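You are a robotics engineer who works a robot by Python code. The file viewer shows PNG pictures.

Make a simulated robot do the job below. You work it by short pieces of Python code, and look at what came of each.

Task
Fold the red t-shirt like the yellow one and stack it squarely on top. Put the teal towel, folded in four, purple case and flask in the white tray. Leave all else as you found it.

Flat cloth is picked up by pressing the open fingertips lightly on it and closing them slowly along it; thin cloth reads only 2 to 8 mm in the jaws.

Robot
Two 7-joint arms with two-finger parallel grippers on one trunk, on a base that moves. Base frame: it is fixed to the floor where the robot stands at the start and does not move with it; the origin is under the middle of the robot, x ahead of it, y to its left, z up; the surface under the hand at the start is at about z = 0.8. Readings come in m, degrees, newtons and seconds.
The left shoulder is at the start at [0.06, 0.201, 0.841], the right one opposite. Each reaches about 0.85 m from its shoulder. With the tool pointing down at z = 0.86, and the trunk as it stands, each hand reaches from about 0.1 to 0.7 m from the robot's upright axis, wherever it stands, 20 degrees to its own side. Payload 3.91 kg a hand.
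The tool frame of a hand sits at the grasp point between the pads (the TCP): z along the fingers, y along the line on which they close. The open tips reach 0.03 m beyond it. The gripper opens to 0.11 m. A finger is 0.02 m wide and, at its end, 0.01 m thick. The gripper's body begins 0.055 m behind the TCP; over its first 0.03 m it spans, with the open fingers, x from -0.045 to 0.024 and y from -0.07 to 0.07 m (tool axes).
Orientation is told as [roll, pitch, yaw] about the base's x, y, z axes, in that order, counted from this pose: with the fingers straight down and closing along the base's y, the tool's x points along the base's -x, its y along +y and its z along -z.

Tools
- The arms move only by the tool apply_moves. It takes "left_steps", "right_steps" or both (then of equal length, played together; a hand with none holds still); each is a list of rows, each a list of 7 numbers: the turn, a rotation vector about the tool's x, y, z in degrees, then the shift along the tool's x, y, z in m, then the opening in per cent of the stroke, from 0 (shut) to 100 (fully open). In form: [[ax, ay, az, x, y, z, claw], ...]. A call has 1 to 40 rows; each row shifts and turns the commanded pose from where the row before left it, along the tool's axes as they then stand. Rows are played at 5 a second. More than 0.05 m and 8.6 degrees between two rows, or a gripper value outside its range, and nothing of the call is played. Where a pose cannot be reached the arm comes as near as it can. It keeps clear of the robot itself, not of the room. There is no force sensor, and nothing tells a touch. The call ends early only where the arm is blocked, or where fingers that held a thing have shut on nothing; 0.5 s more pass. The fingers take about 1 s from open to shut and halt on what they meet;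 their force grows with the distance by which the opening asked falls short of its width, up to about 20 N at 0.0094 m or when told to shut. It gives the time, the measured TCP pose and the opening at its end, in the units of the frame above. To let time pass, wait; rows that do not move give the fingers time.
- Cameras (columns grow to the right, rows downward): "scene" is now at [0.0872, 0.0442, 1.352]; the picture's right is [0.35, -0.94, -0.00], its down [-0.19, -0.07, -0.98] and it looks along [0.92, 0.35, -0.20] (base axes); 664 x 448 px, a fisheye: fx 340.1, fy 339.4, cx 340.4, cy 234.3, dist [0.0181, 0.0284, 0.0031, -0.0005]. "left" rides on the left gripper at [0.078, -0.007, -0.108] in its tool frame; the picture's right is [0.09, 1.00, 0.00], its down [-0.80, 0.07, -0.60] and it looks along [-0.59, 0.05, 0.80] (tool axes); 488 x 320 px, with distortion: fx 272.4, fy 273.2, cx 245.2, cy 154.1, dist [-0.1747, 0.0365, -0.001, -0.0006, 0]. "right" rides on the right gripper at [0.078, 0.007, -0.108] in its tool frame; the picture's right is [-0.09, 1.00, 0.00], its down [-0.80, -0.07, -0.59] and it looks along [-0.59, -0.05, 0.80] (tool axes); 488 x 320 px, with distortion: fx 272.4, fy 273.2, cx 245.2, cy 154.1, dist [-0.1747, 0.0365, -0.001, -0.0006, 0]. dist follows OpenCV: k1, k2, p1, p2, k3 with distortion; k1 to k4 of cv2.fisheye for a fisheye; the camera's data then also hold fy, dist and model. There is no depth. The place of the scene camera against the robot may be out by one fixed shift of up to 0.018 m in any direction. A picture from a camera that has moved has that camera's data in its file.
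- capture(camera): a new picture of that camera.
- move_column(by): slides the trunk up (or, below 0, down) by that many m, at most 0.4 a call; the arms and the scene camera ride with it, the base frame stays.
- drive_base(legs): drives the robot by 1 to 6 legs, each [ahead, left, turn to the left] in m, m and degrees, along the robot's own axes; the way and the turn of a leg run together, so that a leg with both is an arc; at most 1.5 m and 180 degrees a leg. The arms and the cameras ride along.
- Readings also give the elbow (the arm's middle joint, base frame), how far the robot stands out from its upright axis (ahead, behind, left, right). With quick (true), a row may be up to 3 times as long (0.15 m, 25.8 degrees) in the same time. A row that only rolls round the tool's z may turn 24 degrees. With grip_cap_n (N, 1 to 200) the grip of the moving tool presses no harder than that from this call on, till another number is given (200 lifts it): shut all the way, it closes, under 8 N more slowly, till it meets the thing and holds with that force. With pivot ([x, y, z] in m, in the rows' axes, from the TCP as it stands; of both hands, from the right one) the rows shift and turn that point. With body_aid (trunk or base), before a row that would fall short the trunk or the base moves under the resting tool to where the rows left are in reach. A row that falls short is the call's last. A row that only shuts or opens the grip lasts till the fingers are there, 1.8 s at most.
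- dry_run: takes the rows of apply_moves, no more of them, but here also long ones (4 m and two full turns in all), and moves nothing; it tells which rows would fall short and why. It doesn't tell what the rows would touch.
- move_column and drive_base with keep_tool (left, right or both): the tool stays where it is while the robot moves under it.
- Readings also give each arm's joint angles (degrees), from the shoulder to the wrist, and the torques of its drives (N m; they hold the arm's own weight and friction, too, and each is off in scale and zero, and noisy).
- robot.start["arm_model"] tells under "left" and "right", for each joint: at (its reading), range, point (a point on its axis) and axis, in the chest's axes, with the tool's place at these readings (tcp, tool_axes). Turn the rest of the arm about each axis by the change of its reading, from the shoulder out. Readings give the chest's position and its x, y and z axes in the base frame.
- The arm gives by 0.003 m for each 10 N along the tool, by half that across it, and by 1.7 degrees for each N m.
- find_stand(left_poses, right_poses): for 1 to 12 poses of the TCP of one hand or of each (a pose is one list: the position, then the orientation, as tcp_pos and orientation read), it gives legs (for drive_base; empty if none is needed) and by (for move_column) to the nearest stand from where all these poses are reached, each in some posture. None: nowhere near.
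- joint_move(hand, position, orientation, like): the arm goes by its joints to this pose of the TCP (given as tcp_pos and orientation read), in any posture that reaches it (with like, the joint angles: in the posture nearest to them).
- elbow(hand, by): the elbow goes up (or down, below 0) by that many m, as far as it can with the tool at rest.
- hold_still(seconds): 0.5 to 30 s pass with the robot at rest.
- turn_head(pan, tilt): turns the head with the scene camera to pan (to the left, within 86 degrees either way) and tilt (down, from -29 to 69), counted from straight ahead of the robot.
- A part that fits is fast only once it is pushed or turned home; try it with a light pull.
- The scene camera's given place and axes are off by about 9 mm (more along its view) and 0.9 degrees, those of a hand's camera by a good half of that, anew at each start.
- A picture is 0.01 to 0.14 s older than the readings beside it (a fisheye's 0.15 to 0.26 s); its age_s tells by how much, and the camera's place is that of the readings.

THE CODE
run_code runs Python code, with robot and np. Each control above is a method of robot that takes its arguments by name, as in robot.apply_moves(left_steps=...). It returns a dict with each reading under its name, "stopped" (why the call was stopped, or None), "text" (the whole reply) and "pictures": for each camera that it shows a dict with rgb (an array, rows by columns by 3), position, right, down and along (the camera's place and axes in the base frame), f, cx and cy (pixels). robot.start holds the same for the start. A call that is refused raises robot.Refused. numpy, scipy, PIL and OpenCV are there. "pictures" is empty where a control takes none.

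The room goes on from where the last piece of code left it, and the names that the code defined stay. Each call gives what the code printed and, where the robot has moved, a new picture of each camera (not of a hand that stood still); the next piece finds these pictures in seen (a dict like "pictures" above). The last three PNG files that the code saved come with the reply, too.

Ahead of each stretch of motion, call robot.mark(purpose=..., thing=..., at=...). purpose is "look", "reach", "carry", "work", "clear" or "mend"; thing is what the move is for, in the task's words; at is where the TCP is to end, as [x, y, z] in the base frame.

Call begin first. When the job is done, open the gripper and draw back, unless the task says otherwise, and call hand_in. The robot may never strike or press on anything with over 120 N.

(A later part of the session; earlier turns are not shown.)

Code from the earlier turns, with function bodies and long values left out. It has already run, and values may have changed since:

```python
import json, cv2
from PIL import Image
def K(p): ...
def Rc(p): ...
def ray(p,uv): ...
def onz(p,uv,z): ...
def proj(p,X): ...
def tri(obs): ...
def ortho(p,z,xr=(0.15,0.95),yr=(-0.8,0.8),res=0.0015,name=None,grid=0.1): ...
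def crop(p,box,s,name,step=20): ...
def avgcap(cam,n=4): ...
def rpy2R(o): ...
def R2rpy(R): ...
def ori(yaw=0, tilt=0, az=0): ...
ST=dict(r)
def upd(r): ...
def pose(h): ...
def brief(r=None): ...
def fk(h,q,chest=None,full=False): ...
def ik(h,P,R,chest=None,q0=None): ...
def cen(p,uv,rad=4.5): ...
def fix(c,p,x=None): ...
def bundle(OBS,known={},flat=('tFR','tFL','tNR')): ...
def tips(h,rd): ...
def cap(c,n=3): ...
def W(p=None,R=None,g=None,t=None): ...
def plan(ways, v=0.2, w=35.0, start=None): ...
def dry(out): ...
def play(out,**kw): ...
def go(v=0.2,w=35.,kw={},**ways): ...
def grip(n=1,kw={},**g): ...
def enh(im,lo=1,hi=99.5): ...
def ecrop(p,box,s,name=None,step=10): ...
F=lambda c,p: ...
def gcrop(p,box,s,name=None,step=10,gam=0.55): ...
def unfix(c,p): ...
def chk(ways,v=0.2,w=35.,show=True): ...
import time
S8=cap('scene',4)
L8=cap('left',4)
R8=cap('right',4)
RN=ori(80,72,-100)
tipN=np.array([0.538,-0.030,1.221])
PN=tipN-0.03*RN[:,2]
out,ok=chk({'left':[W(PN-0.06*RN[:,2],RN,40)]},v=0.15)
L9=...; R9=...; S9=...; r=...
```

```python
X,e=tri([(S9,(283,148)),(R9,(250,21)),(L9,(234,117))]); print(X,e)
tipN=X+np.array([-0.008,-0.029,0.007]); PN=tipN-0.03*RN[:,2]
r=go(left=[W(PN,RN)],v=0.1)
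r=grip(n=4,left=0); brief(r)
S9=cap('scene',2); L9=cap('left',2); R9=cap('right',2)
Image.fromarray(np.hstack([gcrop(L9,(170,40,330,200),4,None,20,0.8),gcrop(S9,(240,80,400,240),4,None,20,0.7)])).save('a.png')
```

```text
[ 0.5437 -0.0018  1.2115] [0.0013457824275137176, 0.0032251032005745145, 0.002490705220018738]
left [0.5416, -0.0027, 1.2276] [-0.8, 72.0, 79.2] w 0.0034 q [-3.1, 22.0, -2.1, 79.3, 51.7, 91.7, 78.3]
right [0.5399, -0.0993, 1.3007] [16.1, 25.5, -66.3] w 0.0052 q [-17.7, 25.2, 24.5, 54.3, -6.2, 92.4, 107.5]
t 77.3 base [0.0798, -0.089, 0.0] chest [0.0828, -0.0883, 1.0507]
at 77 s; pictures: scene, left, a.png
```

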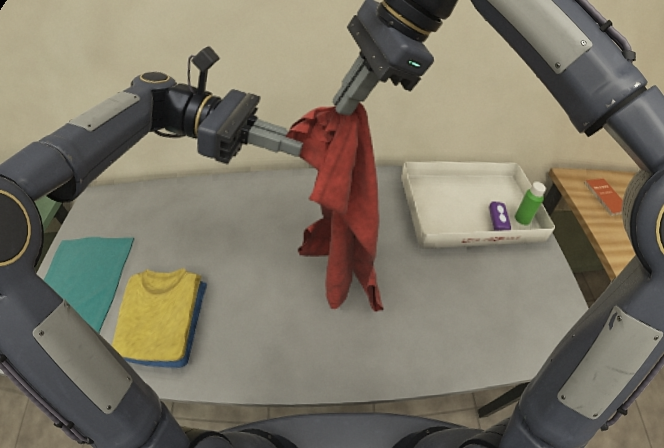

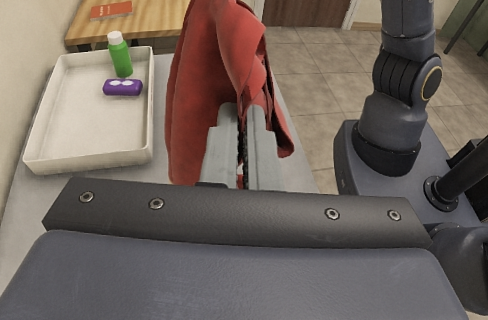

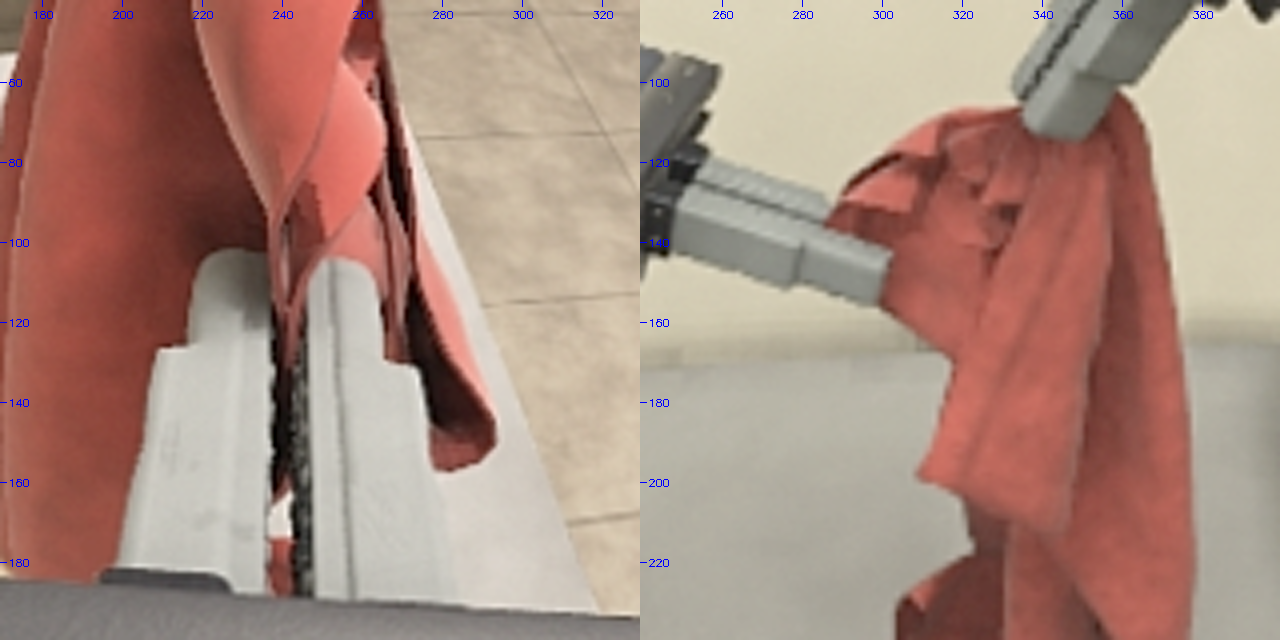

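```python
robot.mark(purpose="work", thing="red t-shirt", at=[0.52,0.0,1.36])
p,R=pose('right')
ways={'right':[W(p-0.01*R[:,2],None,40,t=0.6),W([0.53,-0.19,1.33],ori(-80,45,85),45),W([0.50,-0.24,1.17],ori(-90,62,90),50)],
      'left':[W([0.54,0.005,1.235]),W([0.53,0.02,1.30],ori(85,55,-95)),W([0.52,0.0,1.36],ori(88,42,-92))]}
out,ok=chk(ways,v=0.16)
if ok:
    r=play(out); brief(r); time.sleep(2.5)
    S9=cap('scene',2); L9=cap('left',2); R9=cap('right',2)
    gcrop(S9,(220,40,400,340),3.3,'a.png',20,0.65); gcrop(R9,(100,0,400,210),4,'b.png',20,0.7); gcrop(L9,(100,0,400,210),4,'c.png',20,0.7)
```

```text
14 rows every row is in reach
right [19. 11. 13. 95. 40. 82. 75.] 0.0 elbow [ 0.2  -0.42  1.36]
left [-22.  21.  -4.  45.  24. 107. 114.] 0.0 elbow [0.25 0.18 1.36]
left [0.5204, -0.0, 1.3605] [0.5, 42.1, 88.1] w 0.0034 q [-21.3, 21.3, -3.4, 44.6, 23.8, 107.2, 114.9]
right [0.4995, -0.2403, 1.1692] [-0.4, 62.3, -90.3] w 0.0538 q [22.0, 10.6, 16.2, 95.7, 39.5, 81.7, 75.6]
t 81.2 base [0.0798, -0.089, 0.0] chest [0.0825, -0.0889, 1.0507]
at 85 s; pictures: scene, right, left, a.png, b.png, c.png
```

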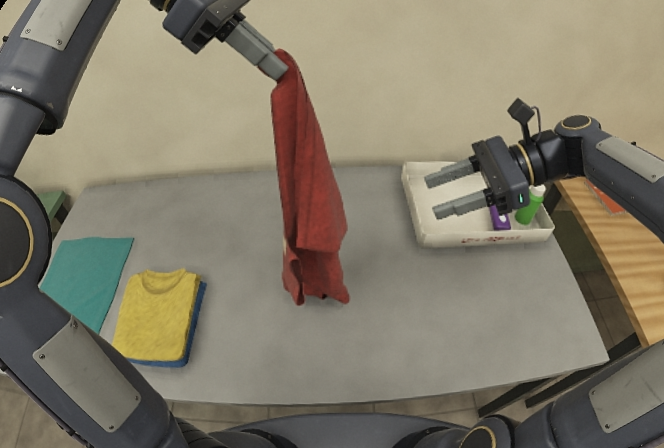

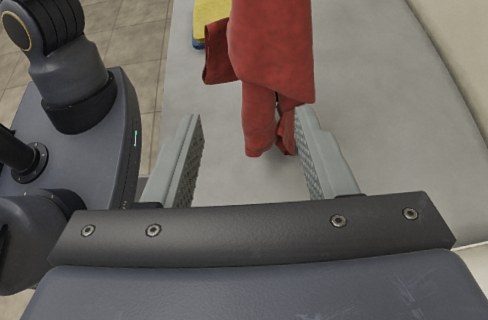

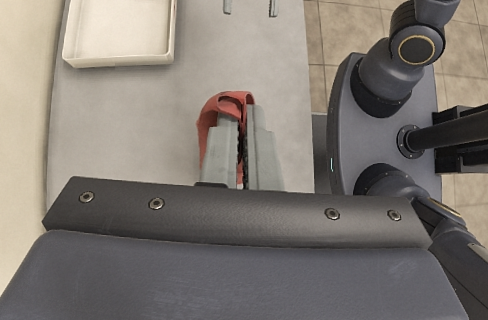

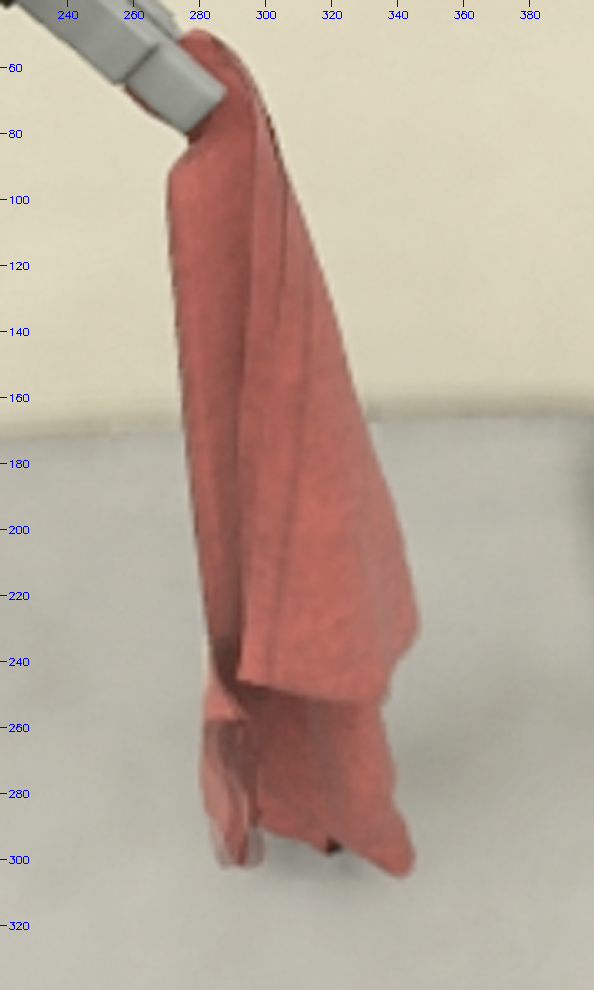

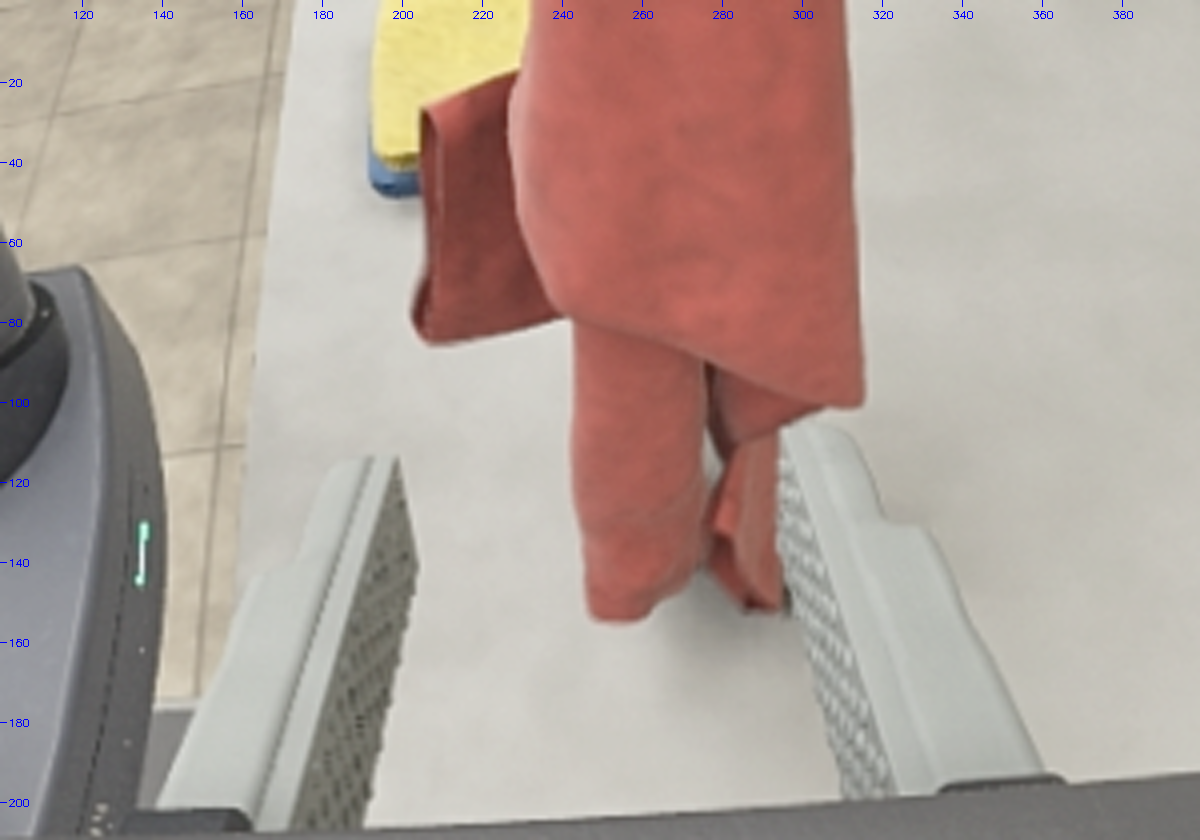

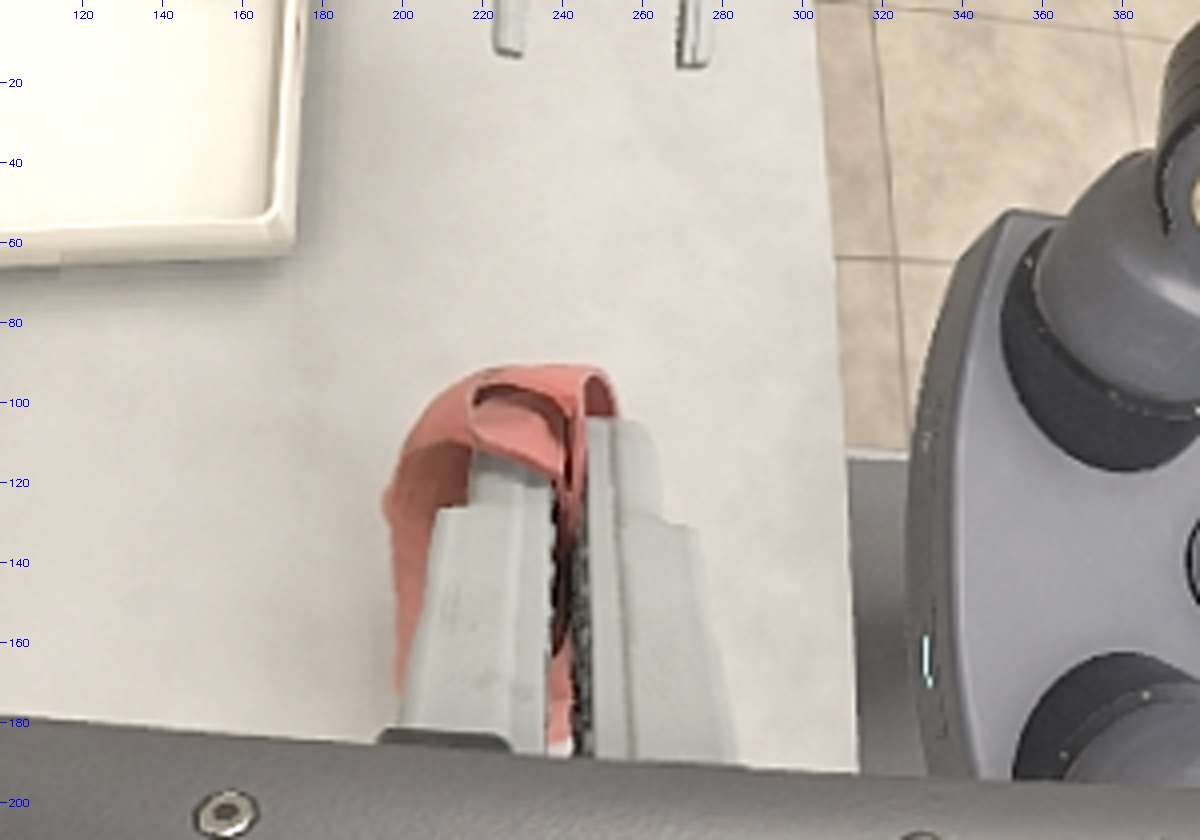

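```python
S9=cap('scene',3); R9=cap('right',3)
for q in [(226,28),(226,35),(227,45),(230,60),(240,77)]: print(q,tri([(S9,(292,246)),(R9,q)]))
print(tri([(S9,(335,252)),(R9,(240,77))]),tri([(S9,(346,232)),(R9,(315,100))]))
print(tri([(S9,(343,304)),(R9,(255,155))]))
gcrop(S9,(270,200,360,315),8,'a.png',10,0.65);
```

```text
(226, 28) (array([ 0.4764, -0.0094,  1.0687]), [0.00365072365472038, 0.0036507236547203884])
(226, 35) (array([ 0.4775, -0.0107,  1.0625]), [0.0072730796023466465, 0.0072730796023465355])
(227, 45) (array([ 0.4801, -0.0125,  1.0528]), [0.01226192646449006, 0.012261926464490074])
(230, 60) (array([ 0.4854, -0.0153,  1.037 ]), [0.01960246261567642, 0.019602462615676497])
(240, 77) (array([ 0.4994, -0.0163,  1.0117]), [0.026279609847013274, 0.02627960984701338])
(array([ 0.4878, -0.0746,  1.043 ]), [0.0005029289250031161, 0.0005029289250032022]) (array([ 0.5764, -0.0909,  0.9995]), [0.008248028970438154, 0.008248028970438193])
(array([ 0.4957, -0.0872,  0.8488]), [0.002316874965378072, 0.002316874965378079])
at 87 s; pictures: a.png
```

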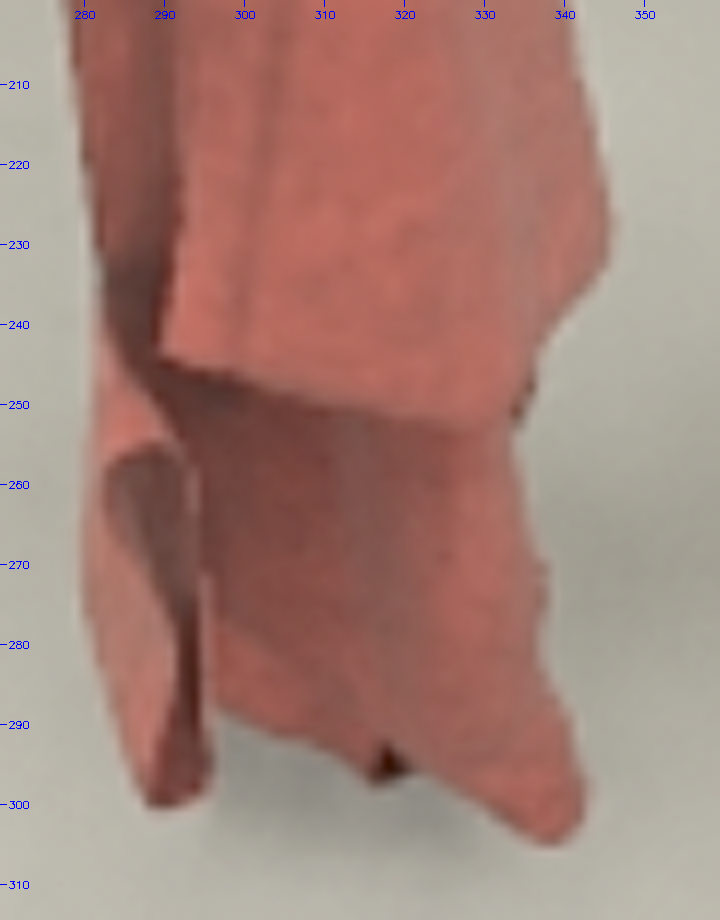

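```python
ways={'right':[W([0.47,-0.24,1.15],ori(-50,45,50)),W([0.47,-0.20,1.10],ori(-5,62,-5),45)],
      'left':[W([0.57,-0.05,1.36],ori(120,43,-60)),W([0.63,-0.12,1.36],ori(152,46,-28))]}
out,ok=chk(ways,v=0.15,w=35)
print(ik('right',np.array([0.59,-0.18,1.08]),ori(-10,65,-10),q0=[19,11,13,95,40,82,0]))
for yaw in (150,160,170,180): print(yaw,ik('left',np.array([0.62,-0.08,1.36]),ori(yaw,46,yaw-180)))
```

```text
23 rows every row is in reach
right [ 59. -48.  79. 138. -15.   2.  46.] 0.0 elbow [ 0.01 -0.17  1.34]
left [-64.  38. -58.  46.  22.  71. 169.] 0.0 elbow [0.23 0.03 1.37]
(array([  -3.,   27.,   37.,  121., -114.,   65.,  116.]), 0.0)
150 (array([-60.,  28., -43.,  52.,   8.,  68., 169.]), 0.0)
160 (array([-73.,  39., -77.,  53.,  28.,  70., 169.]), 0.0)
170 (array([ -74.,   54., -107.,   52.,   54.,   79.,  169.]), 0.0)
180 (array([ -64.,   72., -144.,   54.,   89.,   97.,  169.]), 13.2)
at 87 s; pictures: scene
```

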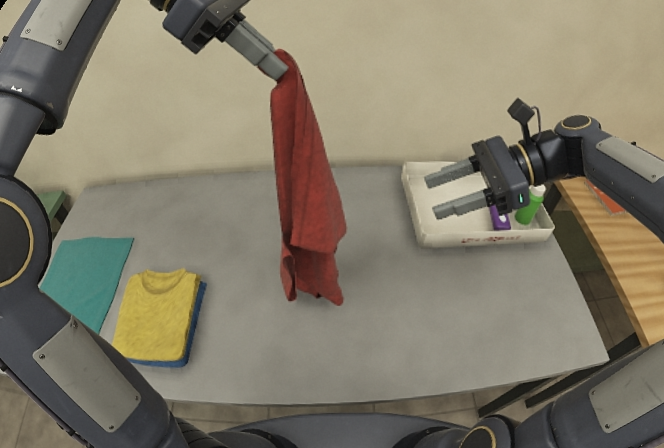

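```python
robot.mark(purpose="reach", thing="red t-shirt", at=[0.52,-0.16,1.125])
ways={'right':[W([0.49,-0.23,1.15],ori(-50,40,50)),W([0.52,-0.16,1.125],ori(-8,55,-8),45)],
      'left':[W([0.58,-0.05,1.36],ori(118,43,-62)),W([0.635,-0.12,1.355],ori(146,48,-34))]}
out,ok=chk(ways,v=0.15,w=38)
if ok:
    r=play(out); brief(r); time.sleep(2.9)
    S9=cap('scene',1); R9=cap('right',1)
```

```text
21 rows every row is in reach
right [ -8.  14.  41. 120. -85.  62.  99.] 0.0 elbow [ 0.22 -0.39  1.36]
left [-54.  31. -33.  49.   7.  66. 169.] 0.0 elbow [0.24 0.08 1.37]
left [0.6344, -0.1197, 1.3552] [-0.8, 48.0, 145.2] w 0.0034 q [-49.4, 29.7, -21.9, 48.8, -1.7, 65.4, 172.3]
right [0.5196, -0.1604, 1.1252] [-0.1, -55.2, -8.2] w 0.0507 q [0.6, 16.1, 52.3, 120.5, -87.0, 66.0, 100.0]
t 91.4 base [0.0798, -0.089, 0.0] chest [0.0823, -0.089, 1.0508]
at 95 s; pictures: scene, right, left
```

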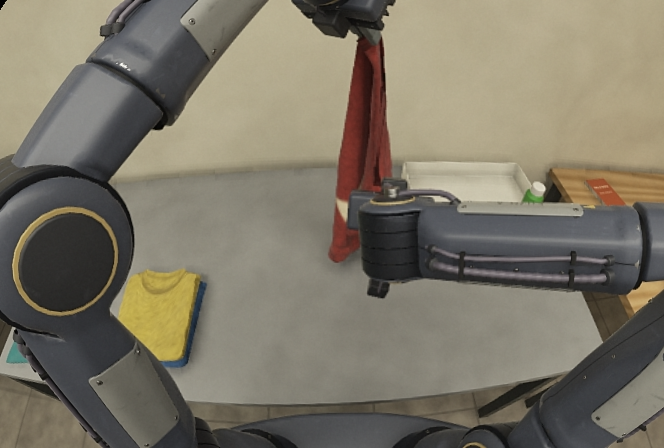

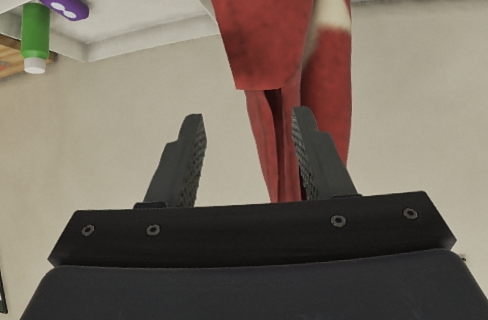

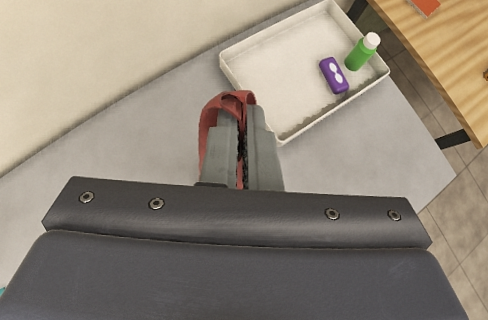

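```python
S9=cap('scene',3); R9=cap('right',4)
gcrop(R9,(190,0,370,210),5,'b.png',10,0.5); gcrop(S9,(310,20,430,300),3.5,'a.png',20,0.6)
print(R9['position'],R9['along']); print(proj(R9,[[0.63,-0.16,1.07],[0.58,-0.2,0.95],[0.58,-0.2,1.04]]))
```

```text
[ 0.3863 -0.1339  1.1212] [ 0.9811 -0.1921  0.0253]
[[264.6755  88.8515]
 [197.9808 -58.2506]
 [201.786   42.9828]]
at 98 s; pictures: b.png, a.png
```

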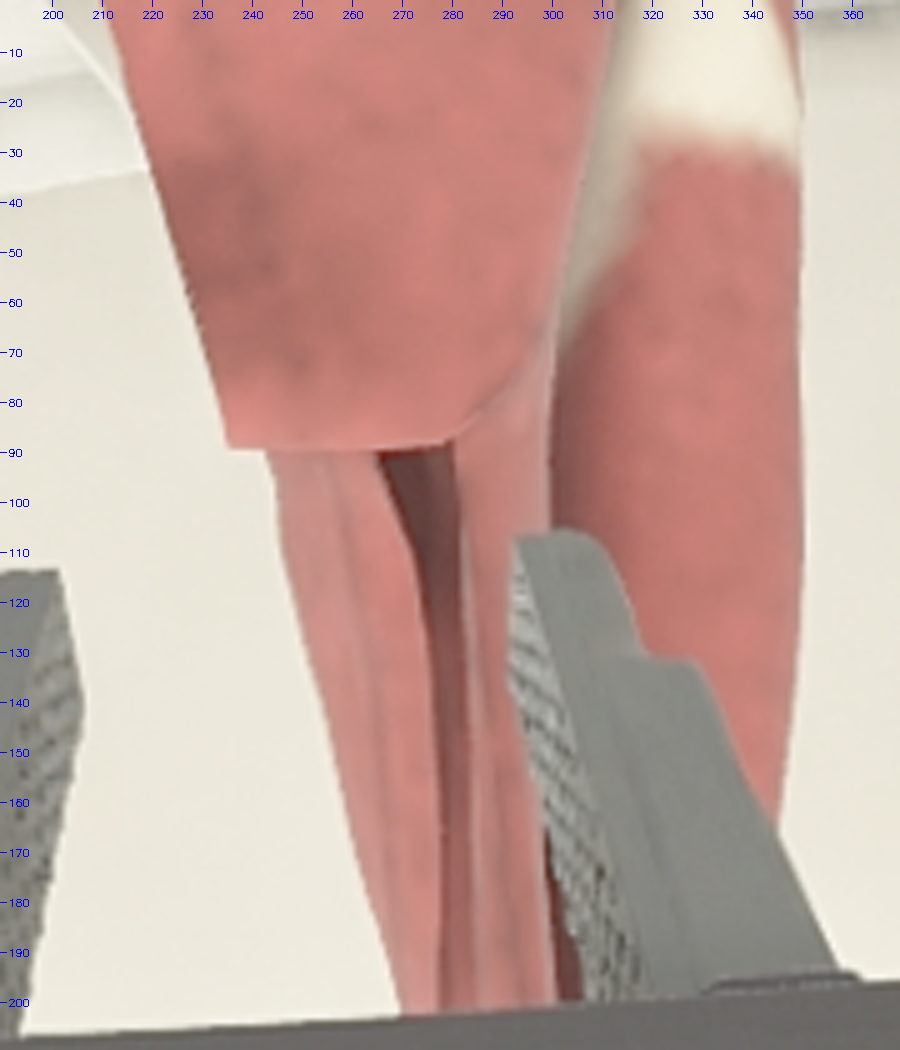

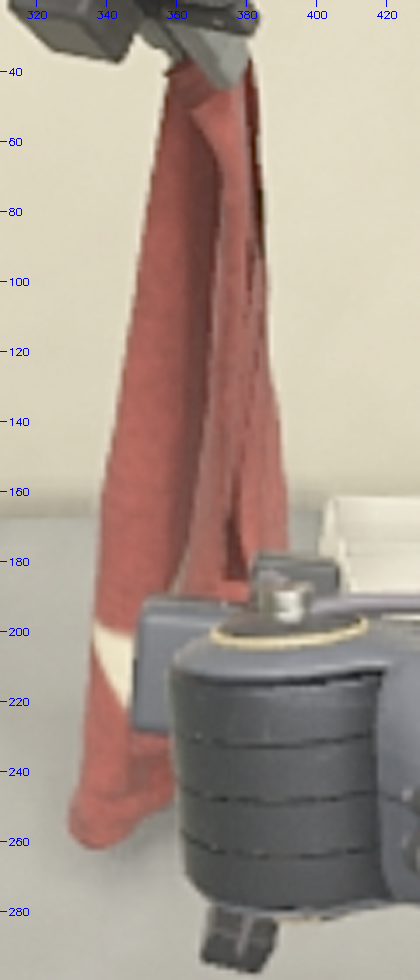

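```python
print('sleeve top',tri([(S9,(377,186)),(R9,(272,89))]))
for uv in [(274,92),(279,130),(281,190)]:
    d=ray(R9,uv)[0];o=R9['position'];print(uv,[(o+d*(x-o[0])/d[0]).round(3).tolist() for x in (0.60,0.62,0.64)])
for uv in [(376.5,182),(379,150),(382,80)]:
    d=ray(S9,uv)[0];o=S9['position'];print(uv,[(o+d*(x-o[0])/d[0]).round(3).tolist() for x in (0.60,0.62,0.64)])
RF=ori(-10,58,-10); tipF=np.array([0.644,-0.154,1.087]); PF=tipF-0.03*RF[:,2]
robot.mark(purpose="reach", thing="red t-shirt", at=PF.tolist())
r=go(right=[W(PF-0.04*RF[:,2],RF,42)],v=0.1); brief(r)
S10=cap('scene',2); R10=cap('right',2); gcrop(R10,(170,0,370,210),5,'b.png',10,0.5);
```

```text
sleeve top (array([ 0.6143, -0.1521,  1.074 ]), [1.3301532310983802e-06, 1.3301532310734639e-06])
(274, 92) [[0.6, -0.15, 1.079], [0.62, -0.151, 1.076], [0.64, -0.153, 1.072]]
(279, 130) [[0.6, -0.148, 1.11], [0.62, -0.149, 1.108], [0.64, -0.15, 1.107]]
(281, 190) [[0.6, -0.149, 1.157], [0.62, -0.15, 1.16], [0.64, -0.152, 1.163]]
(376.5, 182) [[0.6, -0.148, 1.096], [0.62, -0.151, 1.079], [0.64, -0.154, 1.061]]
(379, 150) [[0.6, -0.148, 1.166], [0.62, -0.151, 1.152], [0.64, -0.153, 1.137]]
(382, 80) [[0.6, -0.144, 1.29], [0.62, -0.146, 1.281], [0.64, -0.149, 1.272]]
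left [0.6346, -0.1193, 1.3551] [-0.7, 48.0, 145.3] w 0.0034 q [-49.3, 29.6, -21.8, 48.8, -1.7, 65.4, 172.3]
right [0.5852, -0.1426, 1.1234] [0.2, -57.8, -9.9] w 0.0478 q [-3.4, 27.3, 46.4, 110.4, -96.6, 68.8, 100.1]
t 100.4 base [0.0798, -0.089, 0.0] chest [0.0827, -0.0888, 1.0508]
at 100 s; pictures: scene, right, b.png
```

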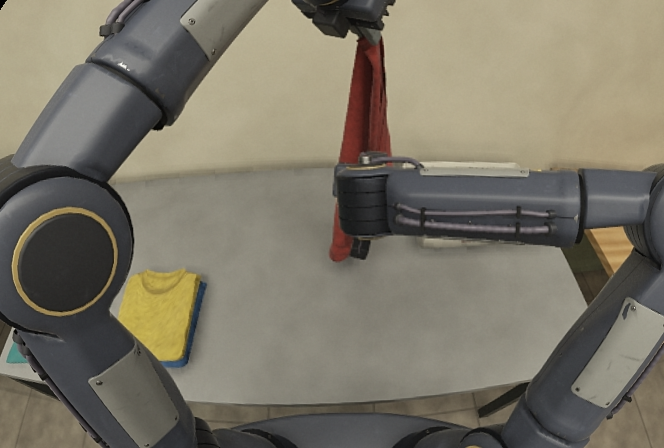

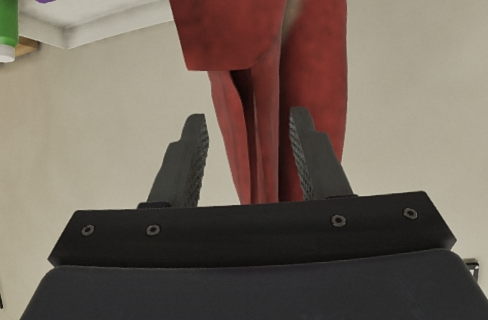

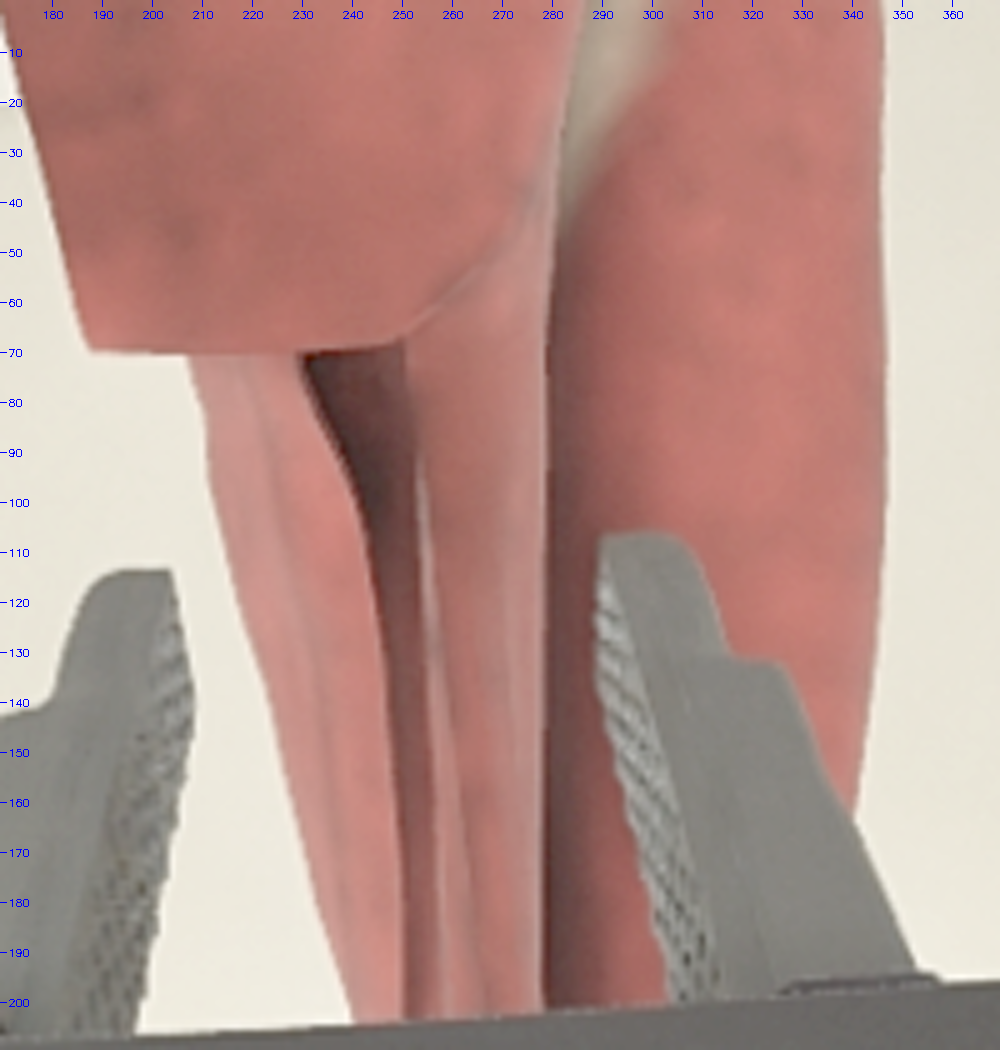

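```python
R10=cap('right',8)
print('armpit',tri([(R9,(280,87.5)),(R10,(250.5,67))]))
print('sleeve corner',tri([(R9,(235,88.5)),(R10,(187,69.5))]))
print('bend',tri([(R9,(272,108)),(R10,(241,100))]))
def rowfeat(p,row,c0,c1):
    return p['rgb'][row,c0:c1,0].astype(int)
# for each edge: intersect vertical planes of the two views at equal height
def edge3d(pa,ca,pb,cb,zs):
    out=[]
    A=np.array(ca,float);B=np.array(cb,float)
    for row in np.linspace(B[0,1],B[-1,1],6):
        ub=(np.interp(row,B[:,1],B[:,0]),row); best=None
        for ra in np.arange(A[0,1],A[-1,1],0.25):
            X,e=tri([(pa,(np.interp(ra,A[:,1],A[:,0]),ra)),(pb,ub)])
            if 0.55<X[0]<0.75 and (best is None or e[0]<best[1]): best=(X,e[0])
        print(np.round(ub,0),None if best is None else (best[0],round(best[1],5)))
print('right layer'); edge3d(R9,[(264.5,90),(271.5,108),(275,130),(277,160),(277.5,200)],R10,[(229,71),(240.5,100),(246,130),(249,170),(250,200)],0)
print('fold silhouette'); edge3d(R9,[(306,30),(301,60),(299.5,80),(299.5,104)],R10,[(286,5),(281,40),(279,70),(278.5,100)],0)
print(R9['position'],R10['position'])
a=R10['rgb'][40:205,195:300].astype(float); a=cv2.resize(a,None,fx=6.5,fy=6.5,interpolation=cv2.INTER_CUBIC)
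g=a[...,0]; g=np.clip((g-40)/(150-40),0,1); g2=np.clip((a[...,1]-5)/(70-5),0,1)
Image.fromarray((np.hstack([g,g2])*255).astype(np.uint8)).save('a.png')
```

```text
armpit (array([ 0.6358, -0.1463,  1.0684]), [0.00046538964234722345, 0.00046538964234706917])
sleeve corner (array([ 0.6153, -0.1839,  1.0698]), [0.00041260006744481216, 0.00041260006744478934])
bend (array([ 0.6392, -0.1553,  1.088 ]), [0.0013959815999897817, 0.0013959815999898247])
right layer
[229.  71.] (array([ 0.6305, -0.1602,  1.0706]), 0.00036)
[239.  97.] (array([ 0.6357, -0.1555,  1.0875]), 3e-05)
[245. 123.] (array([ 0.6421, -0.1543,  1.1051]), 5e-05)
[247. 148.] (array([ 0.6454, -0.1543,  1.1237]), 5e-05)
[249. 174.] (array([ 0.6475, -0.1547,  1.1428]), 4e-05)
[250. 200.] (array([ 0.6496, -0.1558,  1.1629]), 3e-05)
fold silhouette
[286.   5.] (array([ 0.659 , -0.1194,  1.017 ]), 4e-05)
[283.  24.] (array([ 0.6622, -0.1229,  1.0306]), 3e-05)
[281.  43.] (array([ 0.6607, -0.1259,  1.0458]), 2e-05)
[280.  62.] (array([ 0.66  , -0.128 ,  1.0606]), 2e-05)
[279.  81.] (array([ 0.6545, -0.1291,  1.076 ]), 2e-05)
[278. 100.] (array([ 0.6295, -0.1291,  1.0895]), 0.00346)
[ 0.3863 -0.1339  1.1212] [ 0.4523 -0.1134  1.1138]
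at 100 s; pictures: a.png
```

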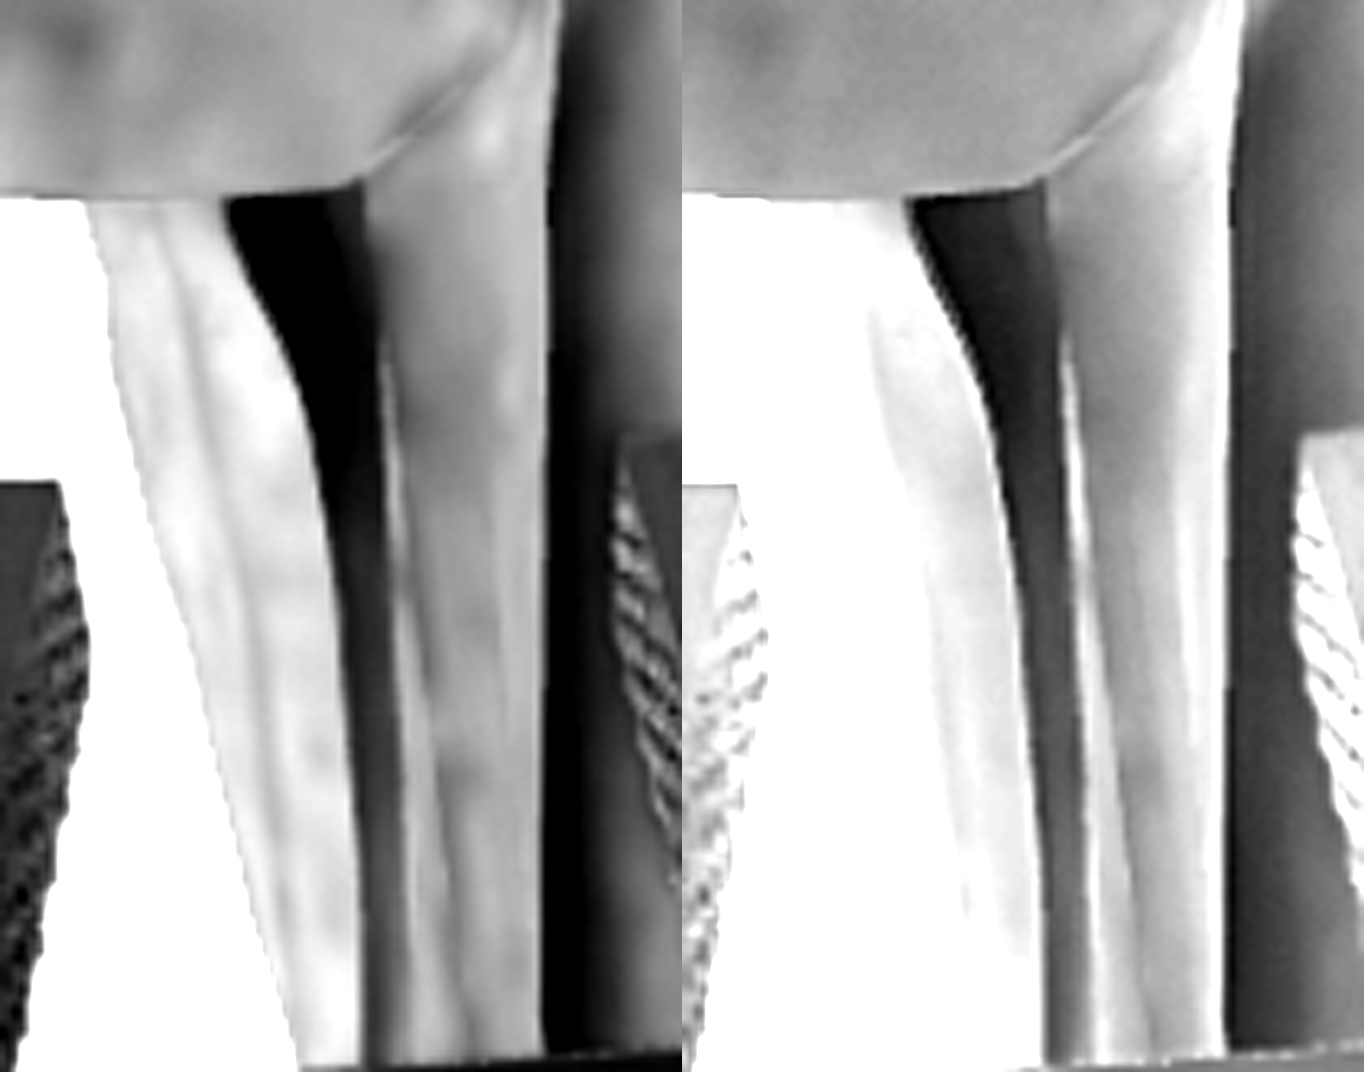

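```python
RF=ori(-22,66,-22); fing=np.array([0.635,-0.150,1.087])+0.025*RF[:,2]; tipF=fing-0.02*RF[:,1]; PF=tipF-0.03*RF[:,2]
robot.mark(purpose="reach", thing="red t-shirt", at=PF.tolist())
r=go(right=[W(PF-0.033*RF[:,2],RF,26)],v=0.08); brief(r)
R11=cap('right',3); im=gcrop(R11,(170,0,370,210),5,None,10,0.5)
p,R=pose('right'); w=ST['right_grip_width']
for s in (0,0.01,0.02,0.033):
  for sy in (w/2,w/2+0.01):
    u=proj(R11,p+R@[0,sy,0.03+s])[0]; cv2.circle(im,(int((u[0]-170+.5)*5),int((u[1]+.5)*5)),3,(0,255,0),-1)
Image.fromarray(im).save('b.png')
```

```text
left [0.6346, -0.1193, 1.3551] [-0.7, 48.0, 145.3] w 0.0034 q [-49.4, 29.6, -21.8, 48.9, -1.8, 65.4, 172.3]
right [0.5954, -0.1556, 1.1027] [0.2, -66.2, -22.4] w 0.0278 q [-9.4, 35.6, 40.5, 110.5, -106.7, 84.0, 115.3]
t 101.8 base [0.0798, -0.089, 0.0] chest [0.0828, -0.0888, 1.0509]
at 103 s; pictures: scene, right, b.png
```

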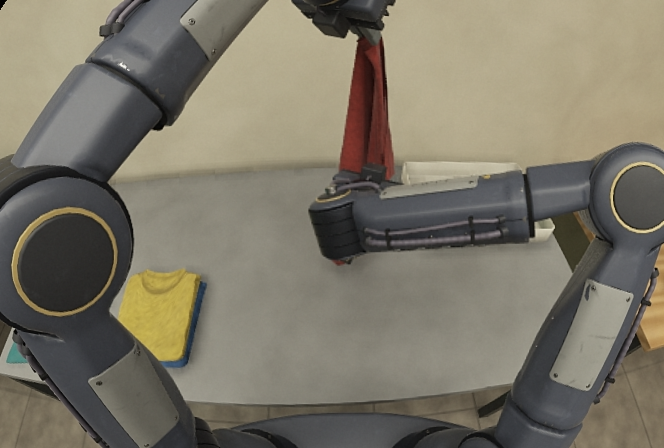

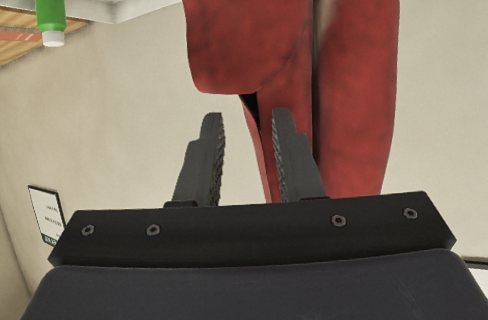

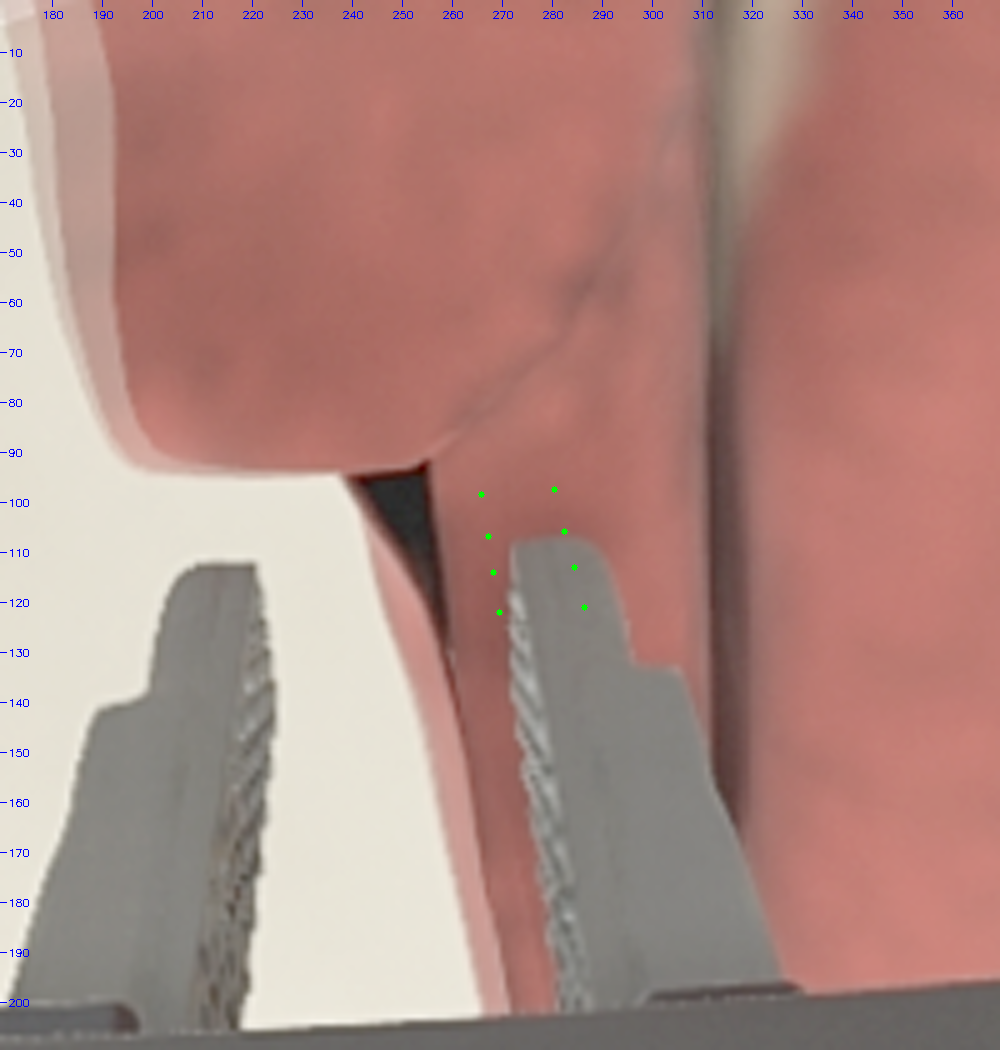

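```python
R11b=cap('right',4); print(np.abs(R11b['rgb'].astype(int)-R11['rgb']).mean(), R11['position'])
gcrop(R11b,(220,70,300,205),7,'b.png',10,0.5)
print('armpit',tri([(R11,(255,91)),(R10,(250.5,67))]),tri([(R11,(255,91)),(R9,(280,87.5))]))
print('right layer'); edge3d(R10,[(229,71),(240.5,100),(246,130),(249,170),(250,200)],R11,[(239.5,95),(250,110),(258,127),(263,155),(271,200)],0)
print('N seam'); edge3d(R10,[(250.5,67),(253,90),(257,125),(262,160),(267,200)],R11,[(255,91),(256.5,110),(258.5,127)],0)
print('fingertip',p+R@[0,w/2,0.03])
```

```text
6.613791410519125 [ 0.4743 -0.0996  1.0736]
armpit (array([ 0.589 , -0.1417,  1.0759]), [0.005206190387311403, 0.005206190387311526]) (array([ 0.593 , -0.1458,  1.0751]), [0.0031125243372136964, 0.0031125243372136604])
right layer
[240.  95.] (array([ 0.5968, -0.1542,  1.0759]), 0.00365)
[253. 116.] (array([ 0.5902, -0.1484,  1.0836]), 2e-05)
[260. 137.] (array([ 0.5888, -0.145 ,  1.0932]), 2e-05)
[264. 158.] (array([ 0.5866, -0.1429,  1.1024]), 1e-05)
[267. 179.] (array([ 0.5876, -0.1421,  1.1127]), 0.0)
[271. 200.] (array([ 0.5956, -0.1437,  1.1265]), 1e-05)
N seam
[255.  91.] (array([ 0.589 , -0.1417,  1.0759]), 0.00521)
[256.  98.] (array([ 0.5836, -0.1402,  1.0781]), 0.00421)
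[256. 105.] (array([ 0.5781, -0.1386,  1.0802]), 0.00331)
[257. 113.] (array([ 0.5728, -0.137 ,  1.0822]), 0.00249)
[258. 120.] (array([ 0.5677, -0.1355,  1.084 ]), 0.00171)
[258. 127.] (array([ 0.5628, -0.134 ,  1.0856]), 0.00101)
fingertip [ 0.6261 -0.1531  1.0906]
at 105 s; pictures: b.png
```

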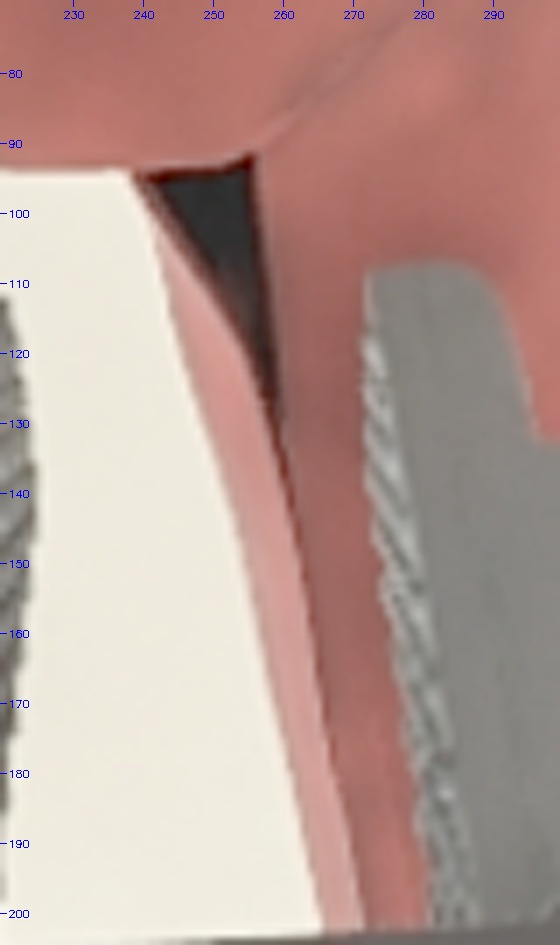

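```python
RF=ori(-12,62,-12); gap=np.array([0.617,-0.152,1.086]); fing=gap-0.017*RF[:,2]; Ppre=fing-0.019*RF[:,1]-0.03*RF[:,2]
robot.mark(purpose="mend", thing="red t-shirt", at=Ppre.tolist())
r=go(right=[W(Ppre,RF,26)],v=0.06,w=15); brief(r); time.sleep(2.8)
def aim(c,name,ss=(0,0.01,0.02,0.04),box=(170,0,370,210),n=1,gam=0.5):
    q=cap(c,n); im=gcrop(q,box,5,None,10,gam); p,R=pose(c); w=ST[c+'_grip_width']
    for s in ss:
      for sy in (w/2,w/2+0.01,-w/2,-w/2-0.01):
        u=proj(q,p+R@[0,sy,0.03+s])[0]; cv2.circle(im,(int((u[0]-box[0]+.5)*5),int((u[1]-box[1]+.5)*5)),3,(0,255,0),-1)
    Image.fromarray(im).save(name); return q
R12=aim('right','a.png')
```

```text
left [0.6346, -0.1194, 1.355] [-0.7, 48.0, 145.3] w 0.0034 q [-49.3, 29.6, -21.8, 48.8, -1.7, 65.4, 172.2]
right [0.573, -0.1619, 1.1081] [0.0, -61.7, -12.0] w 0.0278 q [-2.4, 26.3, 45.3, 117.1, -102.7, 70.7, 108.7]
t 106.1 base [0.0798, -0.089, 0.0] chest [0.0826, -0.0889, 1.0509]
at 109 s; pictures: scene, right, a.png
```

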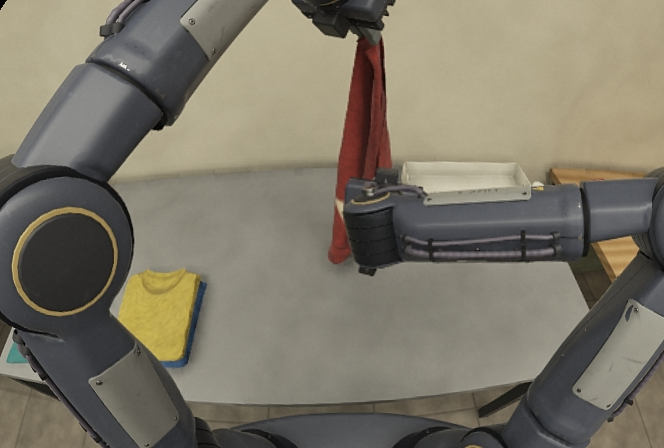

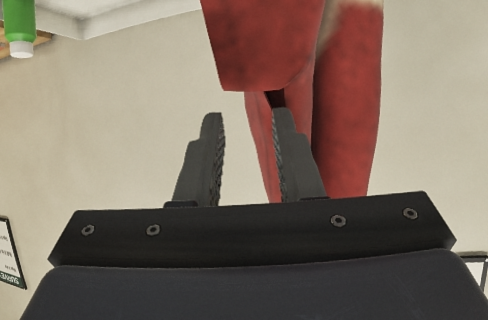

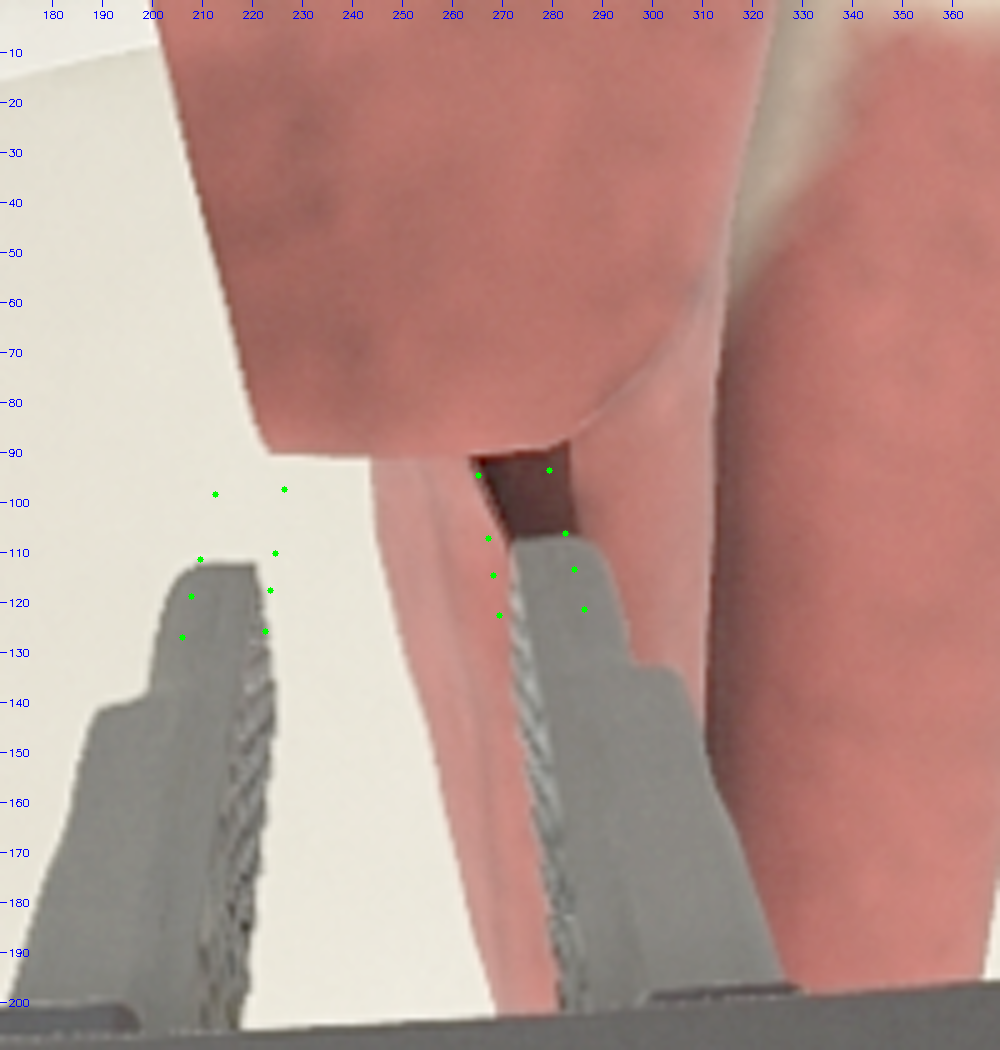

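```python
for i in range(4):
    q=robot.capture(camera='right')['pictures']['right']; row=q['rgb'][97,250:300,0].astype(int); d=np.where(row<35)[0]+250; print(d.min() if len(d) else None,d.max() if len(d) else None); time.sleep(0.25)
p,R=pose('right')
robot.mark(purpose="reach", thing="red t-shirt", at=(p+R@[0.004,0.003,0.043]).tolist())
r=go(right=[W(p+R@[0.004,0.003,0.008]),W(p+R@[0.004,0.003,0.043],t=0.7)],v=0.06); brief(r)
R13=aim('right','a.png',ss=(0,))
```

```text
268 277
268 281
268 282
268 280
left [0.6347, -0.1194, 1.355] [-0.7, 48.0, 145.3] w 0.0034 q [-49.4, 29.6, -21.8, 48.9, -1.8, 65.4, 172.3]
right [0.6085, -0.1661, 1.0844] [0.0, -61.6, -12.0] w 0.0278 q [-1.3, 31.7, 41.7, 113.7, -108.7, 68.4, 109.5]
t 110.6 base [0.0798, -0.089, 0.0] chest [0.0828, -0.0889, 1.0509]
at 111 s; pictures: scene, right, a.png
```

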